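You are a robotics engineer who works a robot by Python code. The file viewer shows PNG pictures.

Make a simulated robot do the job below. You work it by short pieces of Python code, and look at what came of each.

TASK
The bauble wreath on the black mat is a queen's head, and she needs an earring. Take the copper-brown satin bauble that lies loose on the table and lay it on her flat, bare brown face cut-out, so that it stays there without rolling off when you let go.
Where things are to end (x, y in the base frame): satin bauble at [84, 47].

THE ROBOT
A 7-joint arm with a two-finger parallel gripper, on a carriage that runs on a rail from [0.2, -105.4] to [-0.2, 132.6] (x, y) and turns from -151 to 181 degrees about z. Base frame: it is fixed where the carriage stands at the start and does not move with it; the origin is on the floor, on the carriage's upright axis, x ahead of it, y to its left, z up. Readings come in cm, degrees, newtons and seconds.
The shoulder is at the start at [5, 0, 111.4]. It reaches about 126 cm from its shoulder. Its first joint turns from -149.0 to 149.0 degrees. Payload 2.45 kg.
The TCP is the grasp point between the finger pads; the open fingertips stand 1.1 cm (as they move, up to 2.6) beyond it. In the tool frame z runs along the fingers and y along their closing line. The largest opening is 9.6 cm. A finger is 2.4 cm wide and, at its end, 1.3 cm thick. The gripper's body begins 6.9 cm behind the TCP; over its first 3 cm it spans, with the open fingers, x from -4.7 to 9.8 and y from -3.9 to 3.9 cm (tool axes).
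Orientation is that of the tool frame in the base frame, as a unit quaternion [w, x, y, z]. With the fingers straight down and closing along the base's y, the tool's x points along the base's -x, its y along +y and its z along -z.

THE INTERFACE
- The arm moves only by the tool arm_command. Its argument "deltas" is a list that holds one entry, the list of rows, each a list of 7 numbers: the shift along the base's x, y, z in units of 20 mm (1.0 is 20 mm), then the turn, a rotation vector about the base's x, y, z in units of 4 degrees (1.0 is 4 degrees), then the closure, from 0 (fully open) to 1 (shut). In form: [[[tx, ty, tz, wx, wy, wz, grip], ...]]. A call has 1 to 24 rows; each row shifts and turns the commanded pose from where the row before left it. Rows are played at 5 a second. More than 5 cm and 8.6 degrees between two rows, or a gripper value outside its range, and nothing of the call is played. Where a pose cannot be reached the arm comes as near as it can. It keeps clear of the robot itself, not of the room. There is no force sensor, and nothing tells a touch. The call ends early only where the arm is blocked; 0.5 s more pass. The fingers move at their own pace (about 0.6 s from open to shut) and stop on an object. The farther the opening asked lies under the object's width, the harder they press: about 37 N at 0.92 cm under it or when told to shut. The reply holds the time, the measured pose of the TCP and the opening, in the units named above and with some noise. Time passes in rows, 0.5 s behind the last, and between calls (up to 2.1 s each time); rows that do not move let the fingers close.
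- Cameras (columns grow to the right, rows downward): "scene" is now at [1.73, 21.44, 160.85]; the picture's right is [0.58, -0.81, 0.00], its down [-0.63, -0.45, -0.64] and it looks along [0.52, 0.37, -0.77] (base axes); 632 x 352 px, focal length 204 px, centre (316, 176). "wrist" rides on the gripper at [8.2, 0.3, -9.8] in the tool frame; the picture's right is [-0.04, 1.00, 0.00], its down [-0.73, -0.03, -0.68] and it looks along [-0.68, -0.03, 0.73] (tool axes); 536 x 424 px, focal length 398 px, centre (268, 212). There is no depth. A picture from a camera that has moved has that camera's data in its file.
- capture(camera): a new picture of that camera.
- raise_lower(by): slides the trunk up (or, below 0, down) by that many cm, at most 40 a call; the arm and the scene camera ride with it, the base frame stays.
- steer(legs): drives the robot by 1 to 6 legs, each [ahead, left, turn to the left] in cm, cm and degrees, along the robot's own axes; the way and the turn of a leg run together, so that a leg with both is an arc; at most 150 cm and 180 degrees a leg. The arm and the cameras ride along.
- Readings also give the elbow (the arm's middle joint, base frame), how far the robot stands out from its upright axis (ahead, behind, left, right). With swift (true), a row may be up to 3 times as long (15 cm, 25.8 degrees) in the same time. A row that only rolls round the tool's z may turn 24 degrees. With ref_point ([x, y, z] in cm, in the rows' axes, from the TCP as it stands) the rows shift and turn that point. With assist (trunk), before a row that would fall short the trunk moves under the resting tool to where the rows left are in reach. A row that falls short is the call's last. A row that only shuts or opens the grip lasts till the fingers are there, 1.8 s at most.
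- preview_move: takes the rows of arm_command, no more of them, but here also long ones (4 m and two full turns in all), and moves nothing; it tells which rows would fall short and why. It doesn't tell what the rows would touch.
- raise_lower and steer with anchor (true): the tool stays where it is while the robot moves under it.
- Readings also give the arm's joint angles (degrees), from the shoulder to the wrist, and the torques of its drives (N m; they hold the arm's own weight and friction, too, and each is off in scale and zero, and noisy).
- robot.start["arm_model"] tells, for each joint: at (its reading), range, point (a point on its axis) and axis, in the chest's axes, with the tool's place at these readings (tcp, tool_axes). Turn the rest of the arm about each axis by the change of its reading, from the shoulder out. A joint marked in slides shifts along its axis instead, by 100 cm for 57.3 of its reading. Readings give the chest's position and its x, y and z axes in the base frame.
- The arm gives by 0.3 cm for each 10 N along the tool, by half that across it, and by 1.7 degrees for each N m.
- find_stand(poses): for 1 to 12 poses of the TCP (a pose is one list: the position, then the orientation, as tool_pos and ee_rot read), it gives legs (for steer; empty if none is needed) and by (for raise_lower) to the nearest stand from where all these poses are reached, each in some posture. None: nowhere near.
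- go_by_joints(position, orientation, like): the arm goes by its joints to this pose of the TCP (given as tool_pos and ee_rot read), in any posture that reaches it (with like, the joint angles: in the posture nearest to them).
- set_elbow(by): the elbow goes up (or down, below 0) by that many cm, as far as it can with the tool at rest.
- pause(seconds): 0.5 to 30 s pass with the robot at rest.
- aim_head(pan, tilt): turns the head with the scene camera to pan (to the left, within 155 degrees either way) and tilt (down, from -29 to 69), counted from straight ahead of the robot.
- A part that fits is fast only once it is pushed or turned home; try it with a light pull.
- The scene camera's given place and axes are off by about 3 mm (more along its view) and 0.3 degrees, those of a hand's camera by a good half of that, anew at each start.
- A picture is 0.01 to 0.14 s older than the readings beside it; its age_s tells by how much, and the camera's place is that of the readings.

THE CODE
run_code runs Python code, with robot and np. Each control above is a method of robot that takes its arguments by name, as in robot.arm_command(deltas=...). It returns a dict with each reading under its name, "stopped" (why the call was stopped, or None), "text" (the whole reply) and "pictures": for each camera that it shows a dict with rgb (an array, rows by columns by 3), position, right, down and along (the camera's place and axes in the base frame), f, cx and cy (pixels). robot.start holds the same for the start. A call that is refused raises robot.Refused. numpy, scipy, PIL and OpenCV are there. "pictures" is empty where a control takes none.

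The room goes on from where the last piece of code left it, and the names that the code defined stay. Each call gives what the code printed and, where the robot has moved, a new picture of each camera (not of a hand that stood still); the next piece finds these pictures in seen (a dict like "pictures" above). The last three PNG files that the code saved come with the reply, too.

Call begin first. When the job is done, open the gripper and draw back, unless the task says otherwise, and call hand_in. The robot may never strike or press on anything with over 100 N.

Request:
begin()

```text
The code runs in /workdir/runs/start0.
time_s: 0.0
tool_pos: [72.83, -28.56, 97.84]
ee_rot: [0.0, 0.001, 1.0, 0.0]
finger_gap: 9.6
joint angles: [22.9, 96.3, 8.2, 7.8, 0.0, -96.3, -22.9]
joint torques: [0.01, 18.69, 3.77, 3.12, -0.14, -0.09, -0.12]
elbow: [63.67, -24.98, 118.34]
trunk travel left (down, up): [-61.9, 9.1]
robot x, y, heading: [-0.19, -0.01, -0.1]
stands out: [77.6, 26.7, 153.6, 126.4]
chest position: [0.04, 0.05, 111.46]
chest axes: [[1.0, 0.0, 0.0], [0.0, 1.0, 0.0], [0.0, 0.0, 1.0]]
head pan, tilt: [35.5, 50.5]
at 0 s; pictures: scene, wrist
```

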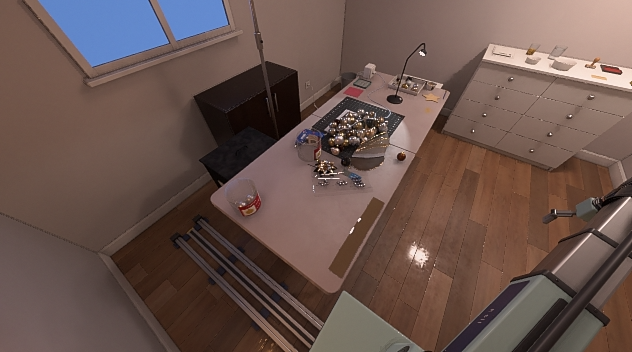

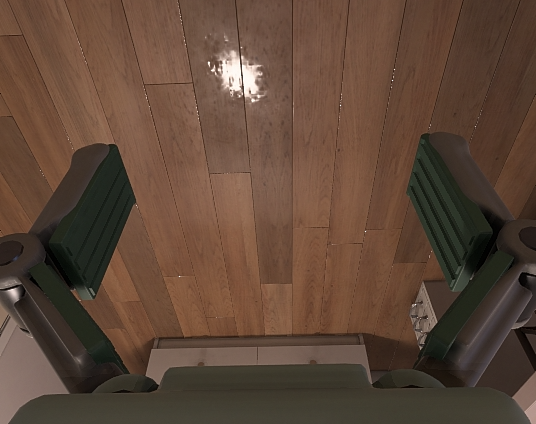

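```python
from PIL import Image
import cv2, json
s=robot.start
for k,v in s.items():
    if k!='pictures': print(k, v)
p=s['pictures']['scene']
for k,v in p.items():
    if k!='rgb': print(k,v)
for k,v in s['pictures']['wrist'].items():
    if k!='rgb': print(k,v)
im=Image.fromarray(p['rgb']).crop((280,80,440,210)).resize((1280,1040),Image.LANCZOS); im.save('a.png')
```

```text
stopped None
text time_s: 0.0
tool_pos: [72.83, -28.56, 97.84]
ee_rot: [0.0, 0.001, 1.0, 0.0]
finger_gap: 9.6
joint angles: [22.9, 96.3, 8.2, 7.8, 0.0, -96.3, -22.9]
joint torques: [0.01, 18.69, 3.77, 3.12, -0.14, -0.09, -0.12]
elbow: [63.67, -24.98, 118.34]
trunk travel left (down, up): [-61.9, 9.1]
robot x, y, heading: [-0.19, -0.01, -0.1]
stands out: [77.6, 26.7, 153.6, 126.4]
chest position: [0.04, 0.05, 111.46]
chest axes: [[1.0, 0.0, 0.0], [0.0, 1.0, 0.0], [0.0, 0.0, 1.0]]
head pan, tilt: [35.5, 50.5]
time_s 0.0
tool_pos [72.83, -28.56, 97.84]
ee_rot [0.0, 0.001, 1.0, 0.0]
finger_gap 9.6
joint angles [22.9, 96.3, 8.2, 7.8, 0.0, -96.3, -22.9]
joint torques [0.01, 18.69, 3.77, 3.12, -0.14, -0.09, -0.12]
elbow [63.67, -24.98, 118.34]
trunk travel left (down, up) [-61.9, 9.1]
robot x, y, heading [-0.19, -0.01, -0.1]
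stands out [77.6, 26.7, 153.6, 126.4]
chest position [0.04, 0.05, 111.46]
chest axes [[1.0, 0.0, 0.0], [0.0, 1.0, 0.0], [0.0, 0.0, 1.0]]
head pan, tilt [35.5, 50.5]
arm_model {'at': [22.86, 96.31, 8.24, 7.82, 0.0, -96.31, -22.86], 'range': [[-147.0, 147.0], [38.0, 138.0], [0.0, 17.0], [0.0, 17.0], [-164.0, 164.0], [-115.0, 115.0], [-172.0, 172.0]], 'point': [[5.0, 0.0, -13.0], [5.0, 0.0, 0.0], [49.31, -18.68, 5.31], [63.63, -24.72, 7.03], [63.63, -24.72, 7.03], [72.79, -28.58, 8.13], [72.79, -28.58, 1.63]], 'axis': [[0.0, 0.0, -1.0], [-0.3885, -0.9215, 0.0], [0.9159, -0.3861, 0.1099], [0.9159, -0.3861, 0.1099], [0.9159, -0.3861, 0.1099], [-0.3885, -0.9214, 0.0001], [0.0, -0.0001, -1.0]], 'slides': [False, False, True, True, False, False, False], 'tcp': [72.79, -28.58, -13.53], 'tool_axes': [[-1.0, 0.0001, 0.0], [0.0001, 1.0, -0.0001], [0.0, -0.0001, -1.0]]}
position [  1.73  21.44 160.85]
right [ 0.5806 -0.8142  0.    ]
down [-0.6283 -0.448  -0.6361]
along [ 0.5179  0.3693 -0.7716]
f 203.9
cx 316.0
cy 176.0
age_s 0.041
position [ 64.73 -28.25 107.81]
right [0.0415 0.9991 0.0012]
down [ 0.7343 -0.0314  0.6782]
along [ 0.6776 -0.0272 -0.735 ]
f 397.8
cx 268.0
cy 212.0
age_s 0.045
at 0 s; pictures: a.png
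```

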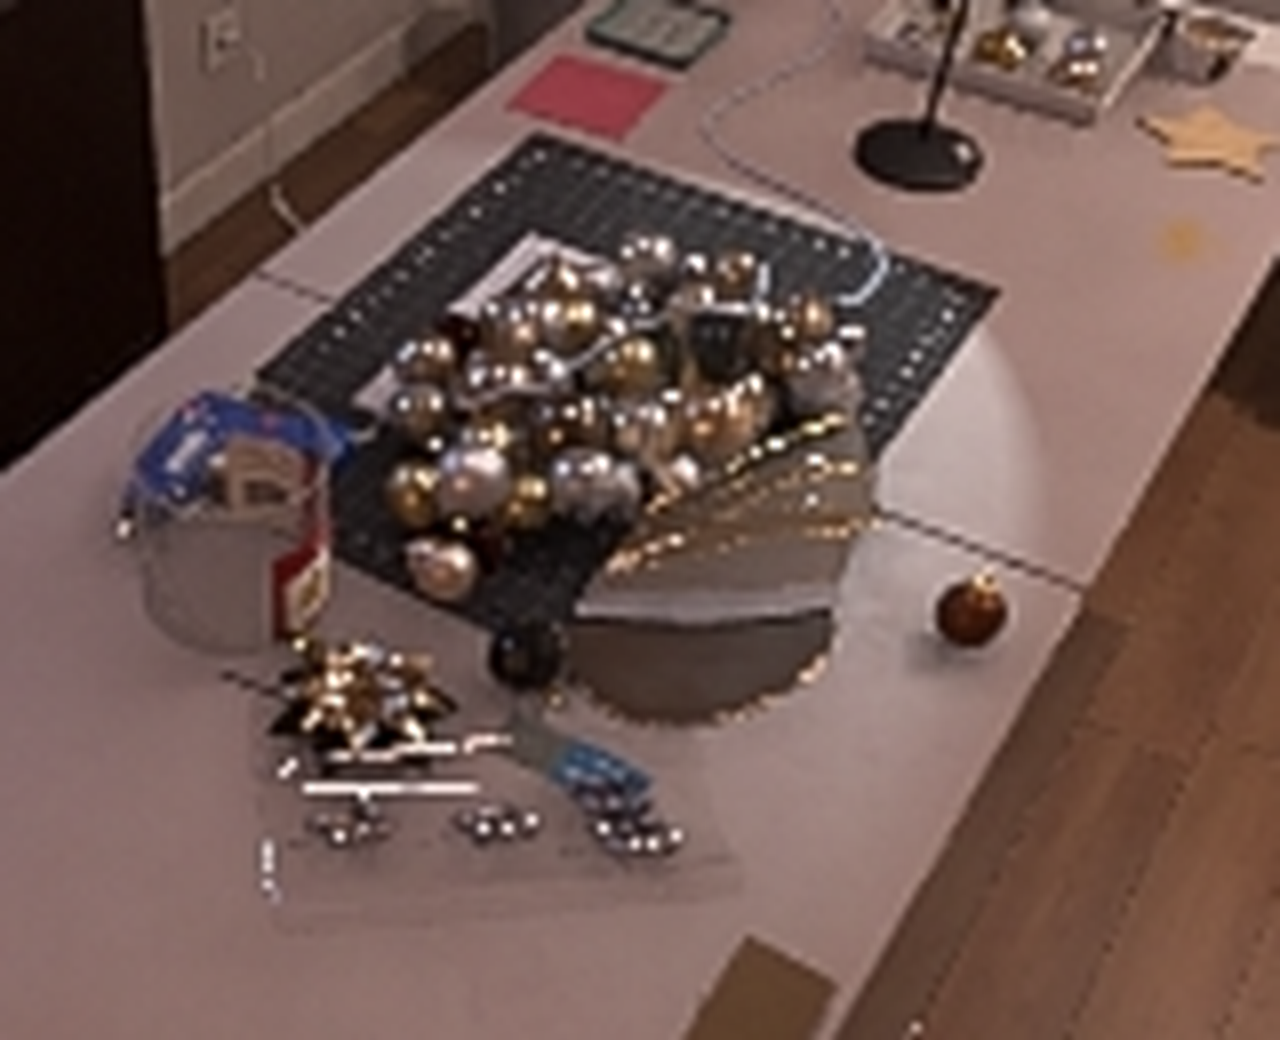

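```python
from scipy.spatial.transform import Rotation as Rot
def R_of(q): return Rot.from_quat([q[1],q[2],q[3],q[0]])
def q_of(R):
    q=R.as_quat(); return [q[3],q[0],q[1],q[2]]
cur=dict(pos=np.array(s['tool_pos']),R=R_of(s['ee_rot']),g=0.0)
last=s
def plan(pos,R=None,g=None,step=3.0,rstep=6.0,hold=0):
    pos=np.array(pos,float); R=cur['R'] if R is None else R; g=cur['g'] if g is None else g
    d=pos-cur['pos']; w=np.degrees((R*cur['R'].inv()).as_rotvec())
    n=int(max(1,np.ceil(np.linalg.norm(d)/step),np.ceil(np.linalg.norm(w)/rstep)))
    rows=[list(d/n/2)+list(w/n/4)+[g] for i in range(n)]+[[0]*6+[g]]*hold
    return [[float(x) for x in r] for r in rows],pos,R,g
def move(pos,R=None,g=None,step=3.0,rstep=6.0,hold=0):
    global last
    rows,pos,R,g=plan(pos,R,g,step,rstep,hold)
    for i in range(0,len(rows),24):
        last=robot.arm_command(deltas=[rows[i:i+24]])
        if last['stopped']:
            print('STOPPED',last['text']); cur.update(pos=np.array(last['tool_pos']),R=R_of(last['ee_rot']),g=g); return last
    cur.update(pos=pos,R=R,g=g)
    print('at',last['tool_pos'],last['ee_rot'],'gap',last['finger_gap'],'J',last['joint angles'],'t',last['time_s'])
    return last
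def ray(p,u,v):
    d=np.array(p['along'])+(u-p['cx'])/p['f']*np.array(p['right'])+(v-p['cy'])/p['f']*np.array(p['down'])
    return np.array(p['position'],float),d/np.linalg.norm(d)
def onz(p,u,v,z):
    o,d=ray(p,u,v); return o+d*(z-o[2])/d[2]
def proj(p,X):
    d=np.array(X)-np.array(p['position']); z=d@np.array(p['along'])
    return np.array([p['cx']+p['f']*(d@np.array(p['right']))/z,p['cy']+p['f']*(d@np.array(p['down']))/z])
def tri(rs):
    A=np.zeros((3,3));b=np.zeros(3)
    for o,d in rs:
        M=np.eye(3)-np.outer(d,d);A+=M;b+=M@o
    X=np.linalg.solve(A,b)
    return X,[float(np.linalg.norm(np.cross(X-o,d))) for o,d in rs]
def crop(p,box,k,name):
    Image.fromarray(p['rgb']).crop(box).resize(((box[2]-box[0])*k,(box[3]-box[1])*k),Image.LANCZOS).save(name)
R0=R_of([0,0,1,0])
S0=s['pictures']['scene']
print(onz(S0,401.4,156.5,77),onz(S0,367,163.5,75))
move([72,-20,104],R0)
move([72,30,104],R0,step=4)
```

```text
[98.60347436 29.83139961 77.        ] [83.95133753 44.0700783  75.        ]
at [72.1, -20.08, 104.0] [0.0, 0.001, 1.0, -0.001] gap 9.6 J [16.7, 101.6, 7.5, 7.1, -0.1, -101.5, -16.7] t 1.4
at [71.96, 30.0, 104.15] [0.0, 0.001, 1.0, -0.001] gap 9.6 J [-24.2, 101.1, 8.4, 8.1, -0.2, -101.2, 24.2] t 4.4
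at 4 s; pictures: scene, wrist
```

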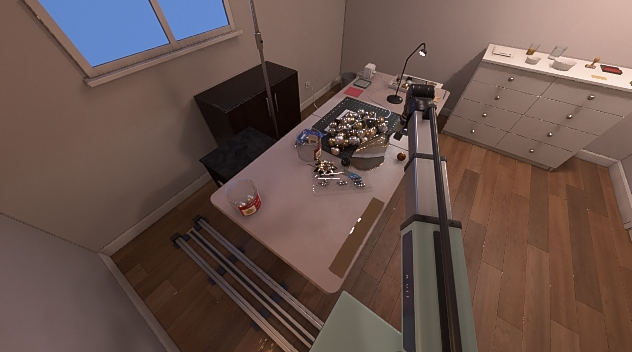

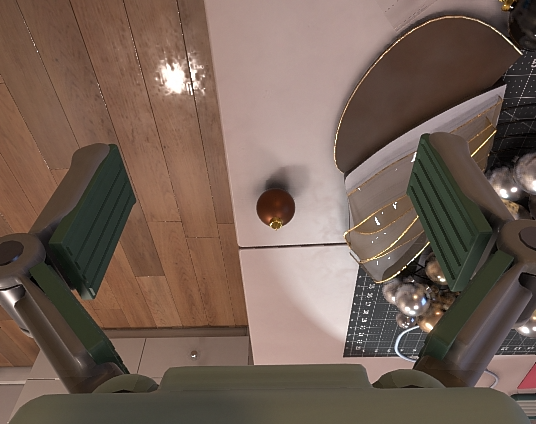

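```python
W1=seen['wrist']
print({k:v for k,v in W1.items() if k!='rgb'})
Image.fromarray(W1['rgb']).resize((1608,1272),Image.LANCZOS).save('w1.png')
move([70,44,100],R0,hold=2)
W2=robot.capture(camera='wrist')['pictures']['wrist']
Image.fromarray(W2['rgb']).resize((1608,1272),Image.LANCZOS).save('w2.png')
```

```text
{'position': array([ 63.88,  30.37, 113.95]), 'right': array([ 0.0398,  0.9992, -0.0045]), 'down': array([ 0.7329, -0.0262,  0.6798]), 'along': array([ 0.6792, -0.0303, -0.7334]), 'f': 397.8, 'cx': 268.0, 'cy': 212.0, 'age_s': 0.04}
at [70.01, 44.18, 99.93] [0.0, 0.001, 1.0, 0.0] gap 9.6 J [-34.3, 97.5, 9.7, 9.4, -0.1, -97.6, 34.3] t 5.9
at 6 s; pictures: scene, wrist, w1.png, w2.png
```

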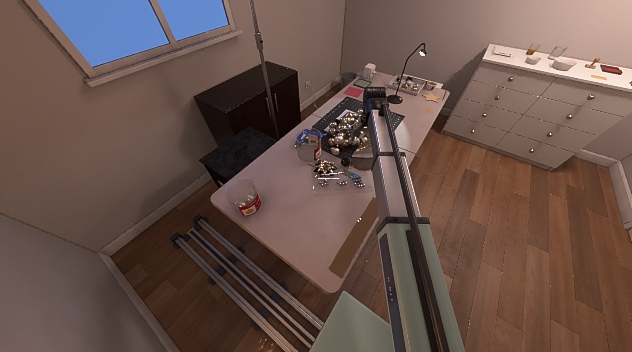

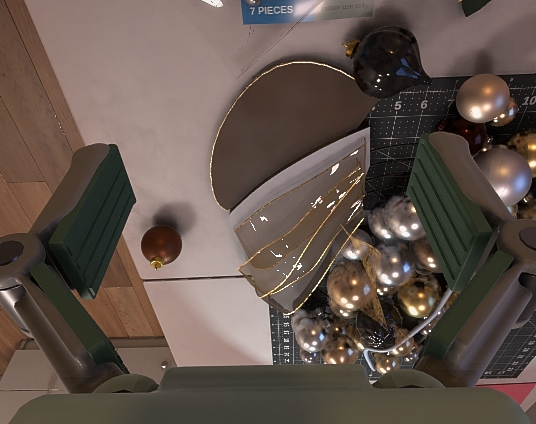

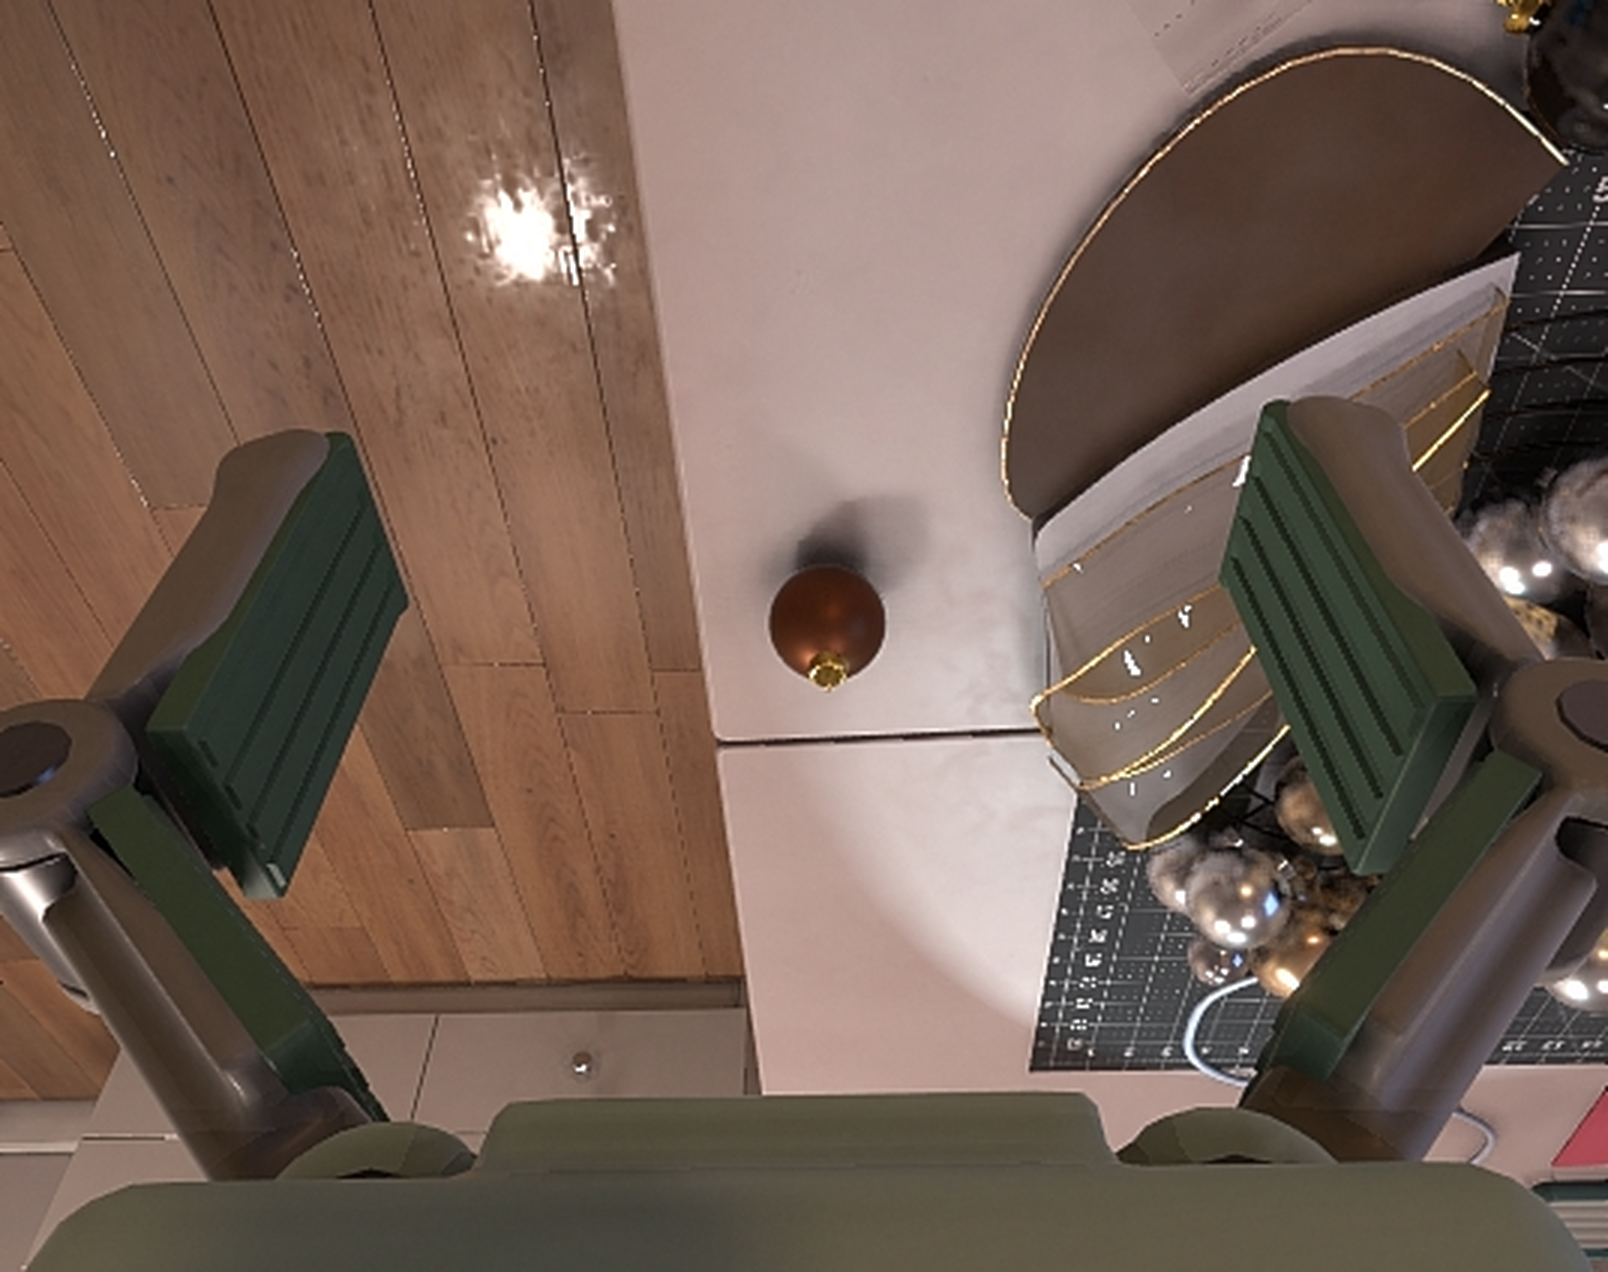

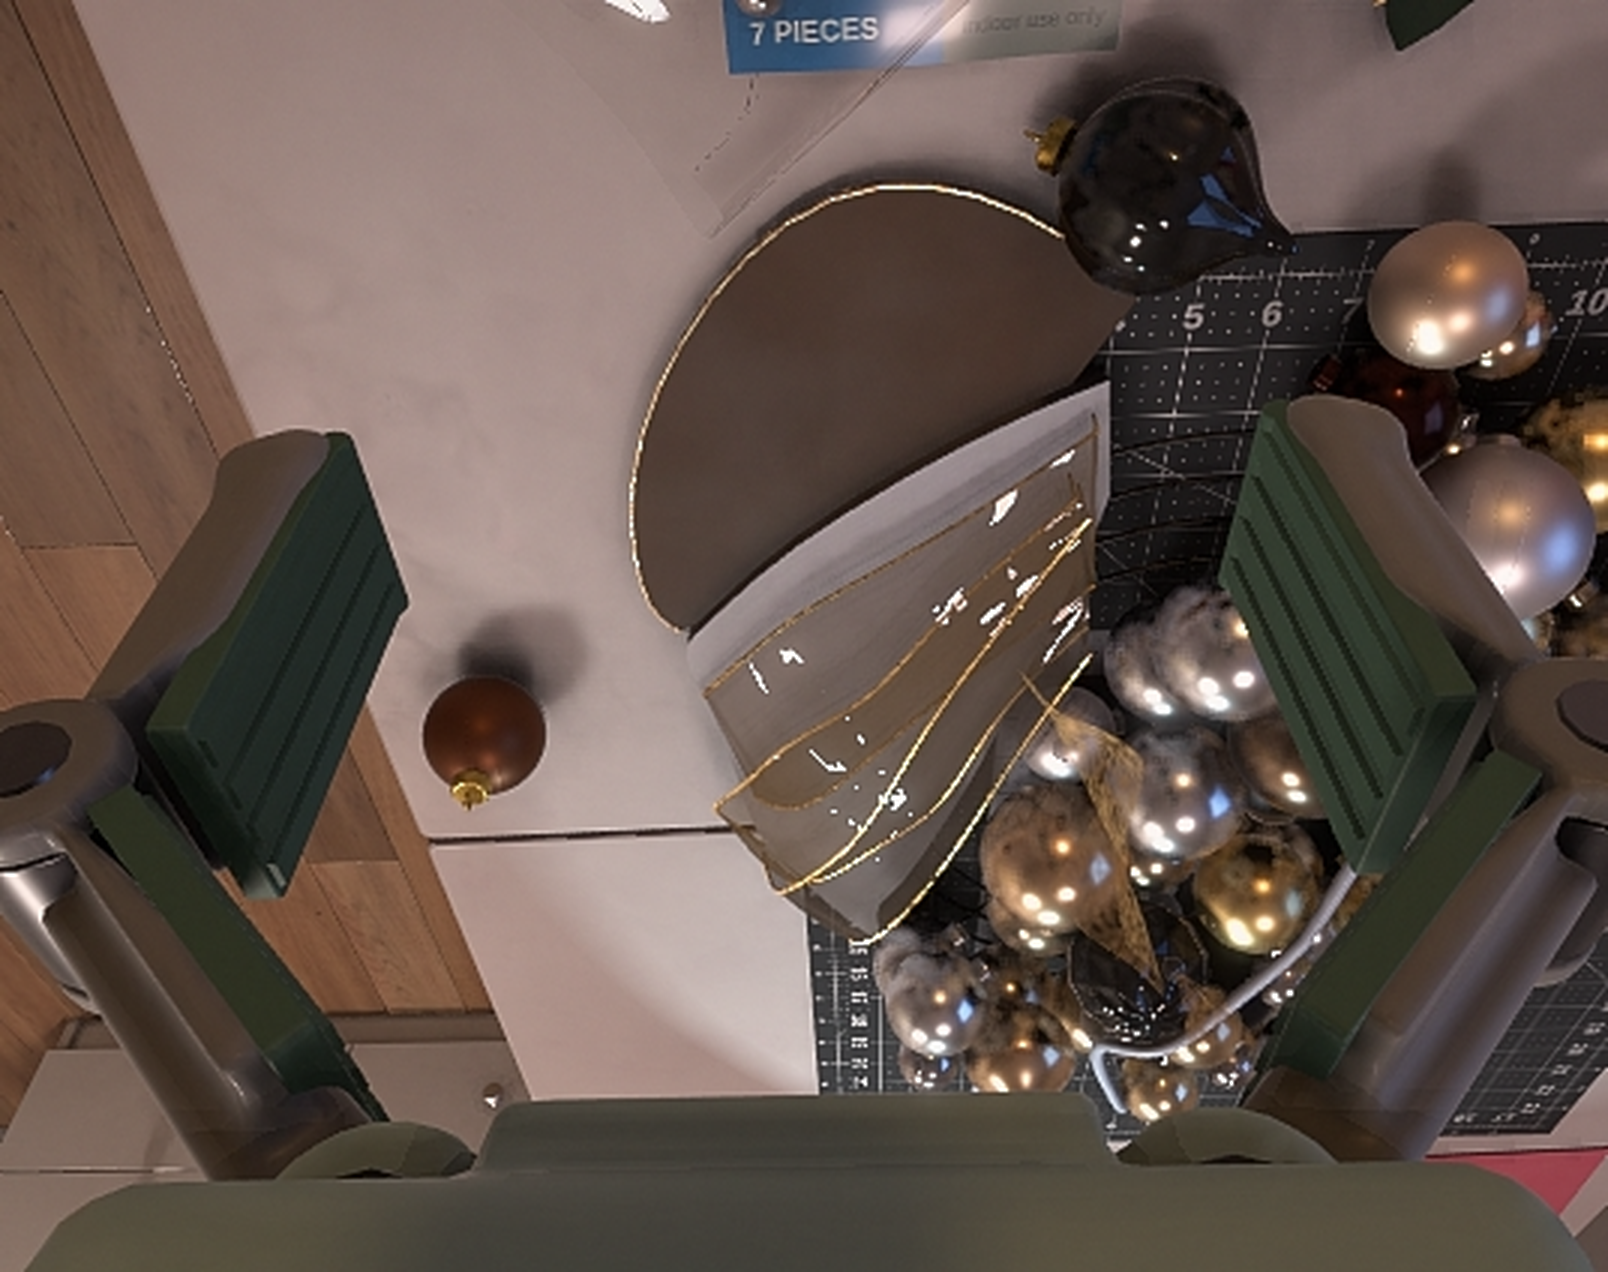

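```python
def T(*a):
    return tri([ray(p,u,v) for p,u,v in a])
f=lambda x:(x+0.5)/3-0.5
def T3(a,b): 
    X,e=T((W1,f(a[0]),f(a[1])),(W2,f(b[0]),f(b[1]))); return np.round(X,2),np.round(e,2)
print('ball',T3((827,623),(484,736)))
print('cap',T3((828,673),(469,795)))
print('seam edge',T3((718,742),(430,841)))
print('face corner',T3((1030,520),(686,632)))
print('band corner',T3((1518,254),(1109,382)))
print('ribbon corner',T3((1033,706),(716,808)))
print('mat 5',T3((1603,188),(1193,316)))
print('plastic corner',T3((1186,94),(712,237)))
B=T3((827,623),(484,736))[0]
print('diam',116/3/397.8*np.linalg.norm(B-W1['position']))
print(T((W1,f(827),f(623)),(W2,f(484),f(736)),(S0,401.4,156.5)))
for z in (74,75,76,77): print(z,proj(W2,[84,47,z])*3,proj(W1,[84,47,z])*3)
```

```text
ball (array([97.75, 29.81, 76.64]), array([0.07, 0.07]))
cap (array([97.69, 29.84, 79.77]), array([0.11, 0.11]))
seam edge (array([108.43,  24.08,  73.62]), array([0.12, 0.12]))
face corner (array([94.45, 38.36, 74.25]), array([0.08, 0.08]))
band corner (array([82.98, 53.8 , 75.13]), array([0.07, 0.07]))
ribbon corner (array([103.17,  38.94,  76.47]), array([0.03, 0.03]))
mat 5 (array([81.32, 56.56, 73.91]), array([0.09, 0.09]))
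plastic corner (array([76.87, 41.22, 76.36]), array([0.08, 0.08]))
diam 4.898333368406678
(array([97.54995429, 29.84813193, 77.21800653]), [0.31012664746191, 0.2603411636338414, 0.5304230442658988])
74 [899.95533899 394.87224856] [1298.58519046  274.90284752]
75 [901.65899597 410.51182334] [1307.14928112  287.99838593]
76 [903.42521528 426.72572037] [1316.01980112  301.56249213]
77 [905.25750751 443.54616707] [1325.21349642  315.62077276]
at 6 s; pictures: none, as the robot has not moved
```

```python
def cap(c='wrist'): return robot.capture(camera=c)['pictures'][c]
def big(p,name,k=3): Image.fromarray(p['rgb']).resize((p['rgb'].shape[1]*k,p['rgb'].shape[0]*k),Image.LANCZOS).save(name)
def ortho(p,z,x0,x1,y0,y1,k=30):
    # picture: up = +x, left = +y
    xs=x1-(np.arange(int((x1-x0)*k))+.5)/k; ys=y1-(np.arange(int((y1-y0)*k))+.5)/k
    X,Y=np.meshgrid(xs,ys,indexing='ij'); D=np.stack([X,Y,np.full_like(X,z)],-1)-np.array(p['position'])
    zz=D@np.array(p['along']); u=p['cx']+p['f']*(D@np.array(p['right']))/zz; v=p['cy']+p['f']*(D@np.array(p['down']))/zz
    im=cv2.remap(p['rgb'],u.astype('f4')-.5,v.astype('f4')-.5,cv2.INTER_CUBIC).copy()
    for x in range(int(np.ceil(x0/5)*5),int(x1)+1,5):
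        for y in range(int(np.ceil(y0/5)*5),int(y1)+1,5):
            c=(int((y1-y)*k),int((x1-x)*k)); cv2.drawMarker(im,c,(0,255,0),cv2.MARKER_CROSS,8); cv2.putText(im,f'{x},{y}',(c[0]+3,c[1]-3),0,0.35,(0,255,0))
    cv2.circle(im,(int((y1-47)*k),int((x1-84)*k)),int(2.45*k),(255,0,0),1)
    return im
move([74,46,92],R0,hold=2)
W3=cap(); big(W3,'w3.png')
Rt=Rot.from_rotvec([0,np.radians(25),0])*R0
move([82,46,92],Rt,hold=2)
W4=cap(); big(W4,'w4.png')
print(W4['position'],W4['along'])
Image.fromarray(ortho(W4,74.3,70,102,30,64)).save('o4.png')
```

```text
at [73.91, 46.0, 91.9] [-0.001, 0.0, 1.0, 0.0] gap 9.6 J [-33.7, 91.5, 10.7, 10.4, 0.0, -91.5, 33.7] t 7.2
at [81.84, 46.11, 91.89] [-0.215, 0.0, 0.977, 0.0] gap 9.6 J [-28.2, 90.1, 14.9, 14.6, 12.4, -111.9, 30.6] t 8.8
[ 78.64  46.41 104.33] [ 0.3064 -0.0279 -0.9515]
at 9 s; pictures: scene, wrist, w3.png, w4.png, o4.png
```

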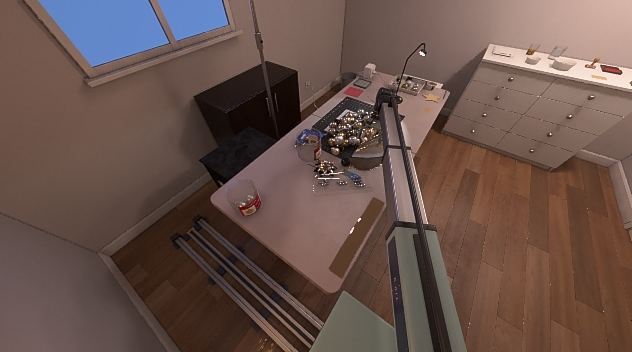

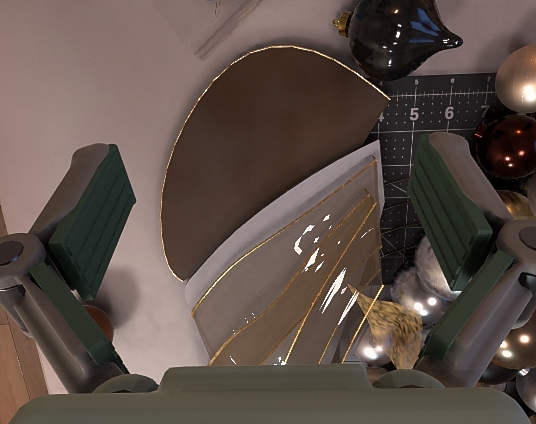

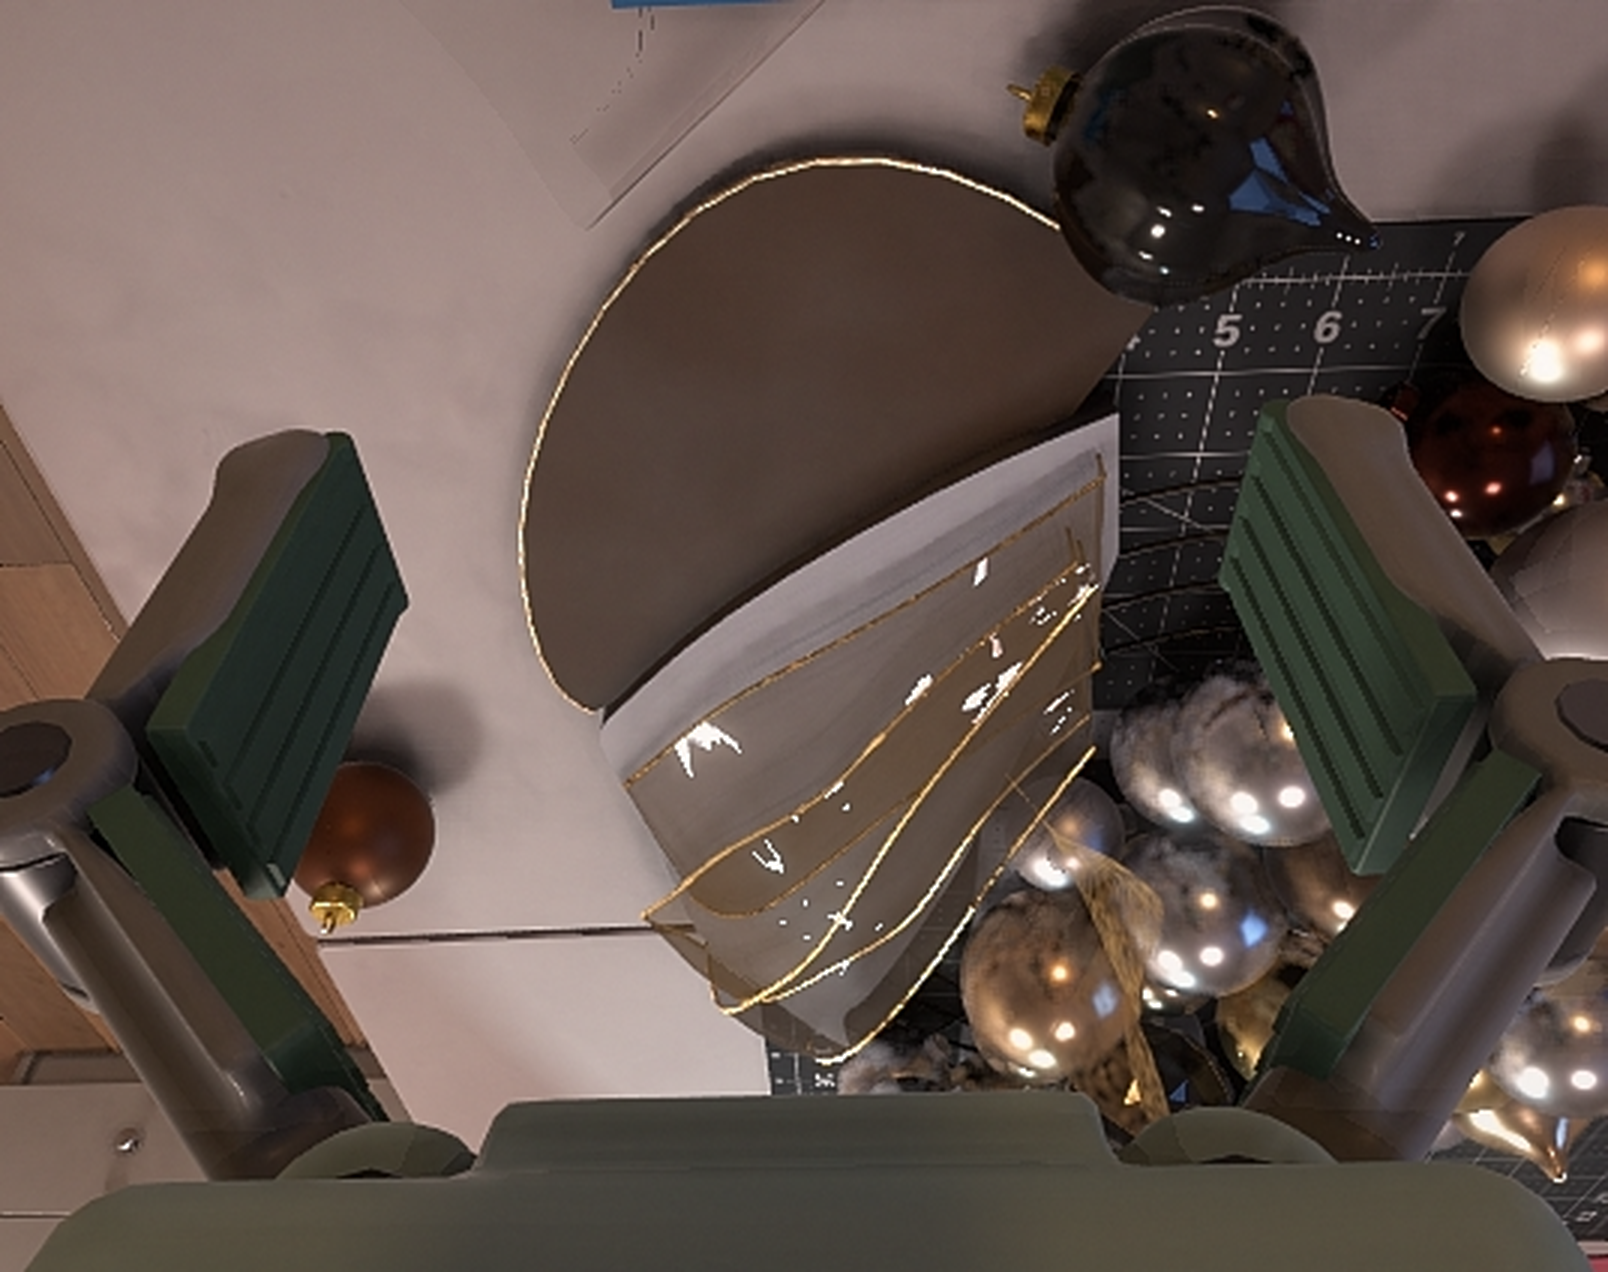

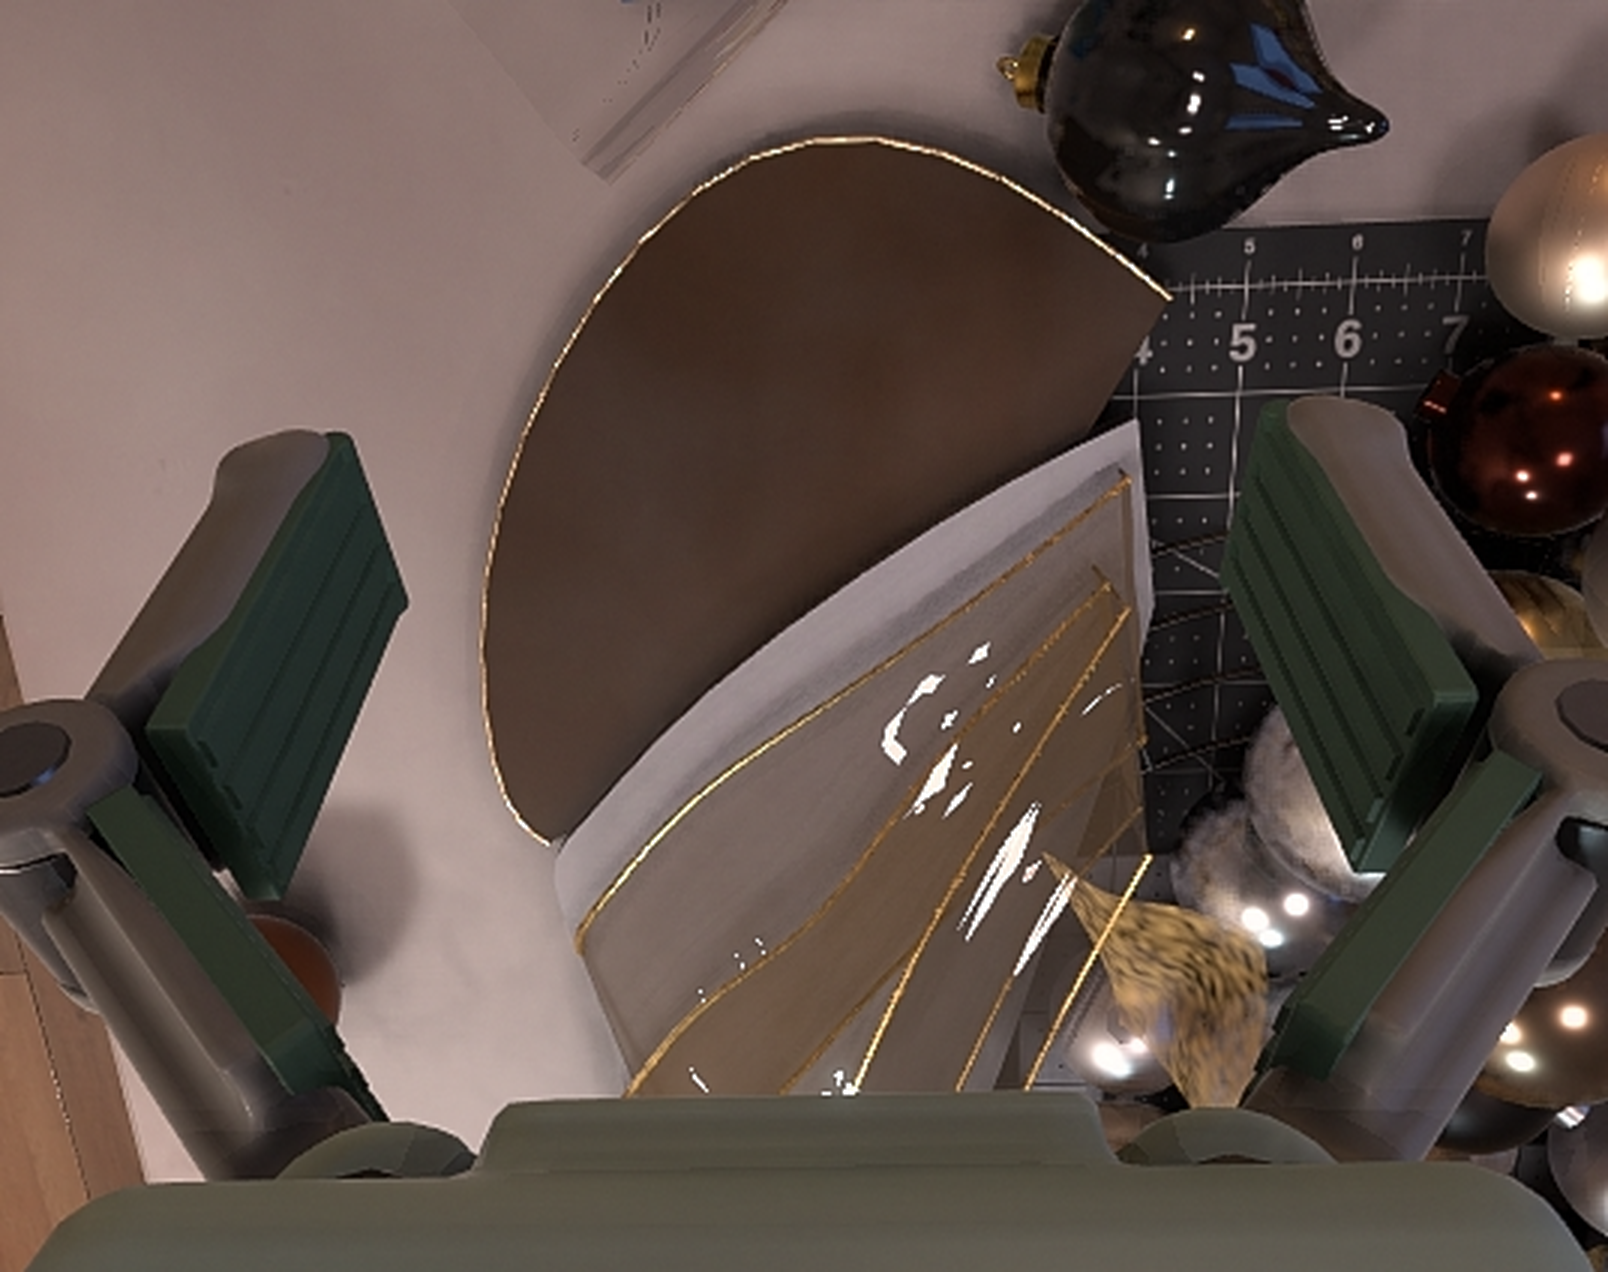

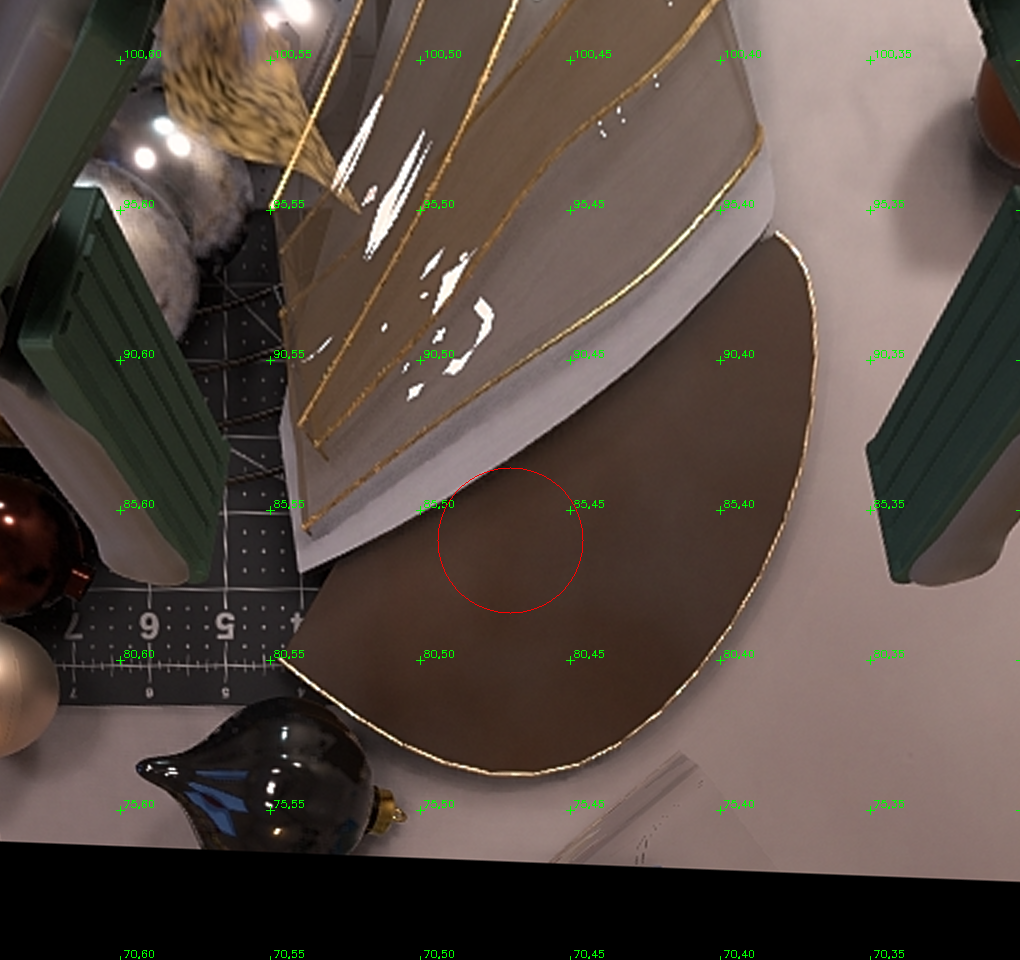

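```python
def TT(name,**k):
    P=dict(a=W1,b=W2,c=W3,d=W4)
    X,e=T(*[(P[n],(v[0]+.5)/3,(v[1]+.5)/3) for n,v in k.items()]); print(name,np.round(X,2),np.round(e,2)); return X
TT('face corner far',a=(1030,520),b=(686,632),c=(597,712),d=(551,844))
TT('face corner near',a=(1566,163),d=(1171,298))
TT('band corner',a=(1518,254),b=(1109,382),c=(1116,413),d=(1137,421))
TT('mat5',a=(1603,188),b=(1193,316),c=(1227,330),d=(1243,342))
TT('mat6',b=(1271,313),c=(1327,326),d=(1348,338))
TT('black tip',b=(1296,245),c=(1381,241),d=(1389,127))
TT('black loop',b=(1026,135),c=(1008,89),d=(998,66))
TT('cap',a=(828,673),b=(469,795),c=(333,908))
TT('gold tip',b=(1022,676),c=(1012,776),d=(1042,853))
from scipy.optimize import least_squares
from scipy.spatial import cKDTree
def rim(p):
    im=p['rgb'].astype(float); g=im.mean(2)
    top=g-cv2.morphologyEx(g,cv2.MORPH_OPEN,np.ones((5,5)))
    vs,us=np.nonzero(top>45)
    out=[]
    for u,v in zip(us,vs):
        X=onz(p,u+.5,v+.5,74.4)
        # near the rim
        if 75<X[0]<94 and 36<X[1]<54 and (X[0]-83)*0.803+(X[1]-53.8)*0.594<-2.0 and np.hypot(X[0]-74,X[1]-54.5)>5.5 and (X[0]-76)*0.8+(X[1]-43)*0.6>0: out.append((u+.5,v+.5))
    return np.array(out)
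rims=[rim(p) for p in (W1,W2,W3,W4)]; print([len(r) for r in rims])
def onplane(p,uv,a):
    d=np.array(p['along'])+((uv[:,0]-p['cx'])/p['f'])[:,None]*np.array(p['right'])+((uv[:,1]-p['cy'])/p['f'])[:,None]*np.array(p['down'])
    n=np.array([-a[1],-a[2],1]); o=np.array(p['position']); t=((np.array([84,47,a[0]])-o)@n)/(d@n)
    return o+d*t[:,None]
def res(a):
    P=[onplane(p,r,a) for p,r in zip((W1,W2,W3,W4),rims)]
    t=cKDTree(P[3]); out=[]
    for i in range(3):
        dd,_=t.query(P[i]); out.append(np.minimum(dd,0.6))
    return np.concatenate(out)
for z in np.arange(73.8,75.3,0.1): print(round(z,1),np.round(res([z,0,0]).mean(),3),end='; ')
r=least_squares(res,[74.4,0,0],loss='soft_l1',f_scale=0.1,x_scale=[1,.1,.1]); print(r.x,res(r.x).mean())
```

```text
face corner far [94.15 38.4  74.64] [0.07 0.15 0.08 0.13]
face corner near [80.05 54.57 74.67] [0.04 0.04]
band corner [82.86 53.78 75.36] [0.07 0.11 0.06 0.05]
mat5 [81.2  56.53 74.19] [0.12 0.1  0.08 0.06]
mat6 [81.12 59.   74.43] [0.06 0.07 0.03]
black tip [76.74 57.49 78.89] [0.07 0.08 0.01]
black loop [74.86 50.44 75.02] [0.07 0.08 0.06]
cap [98.01 29.84 79.48] [0.07 0.19 0.12]
gold tip [91.98 51.12 79.78] [0.14 0.19 0.16]
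[322, 271, 393, 299]
73.8 0.429; 73.9 0.393; 74.0 0.355; 74.1 0.317; 74.2 0.28; 74.3 0.242; 74.4 0.205; 74.5 0.169; 74.6 0.134; 74.7 0.103; 74.8 0.083; 74.9 0.077; 75.0 0.083; 75.1 0.099; 75.2 0.125; [ 7.47974978e+01 -1.49563599e-02 -7.71780766e-03] 0.075516689009153
at 9 s; pictures: none, as the robot has not moved
```

```python
Rg=Rot.from_rotvec([0,0,np.radians(28)])*R0
fw=np.array([np.cos(np.radians(28)),np.sin(np.radians(28)),0])
B=np.array([97.8,29.8,76.6])
move([86,30,93],R0)
move(B-8*fw+[0,0,10],Rg,hold=3)
W5=cap(); big(W5,'w5.png')
move(B+[0,0,10],Rg,hold=3)
W6=cap(); big(W6,'w6.png')
```

```text
at [86.2, 30.11, 93.11] [0.0, 0.0, 1.0, 0.003] gap 9.6 J [-20.2, 92.3, 11.8, 11.5, 0.3, -92.2, 20.3] t 10.6
at [90.97, 26.07, 86.59] [0.0, -0.243, 0.97, 0.001] gap 9.6 J [-16.9, 88.0, 12.7, 12.4, 0.1, -88.1, -11.2] t 12.3
at [97.84, 29.66, 86.56] [0.0, -0.242, 0.97, 0.001] gap 9.6 J [-17.7, 88.1, 14.9, 14.6, 0.1, -88.1, -10.3] t 13.6
at 14 s; pictures: scene, wrist, w5.png, w6.png
```

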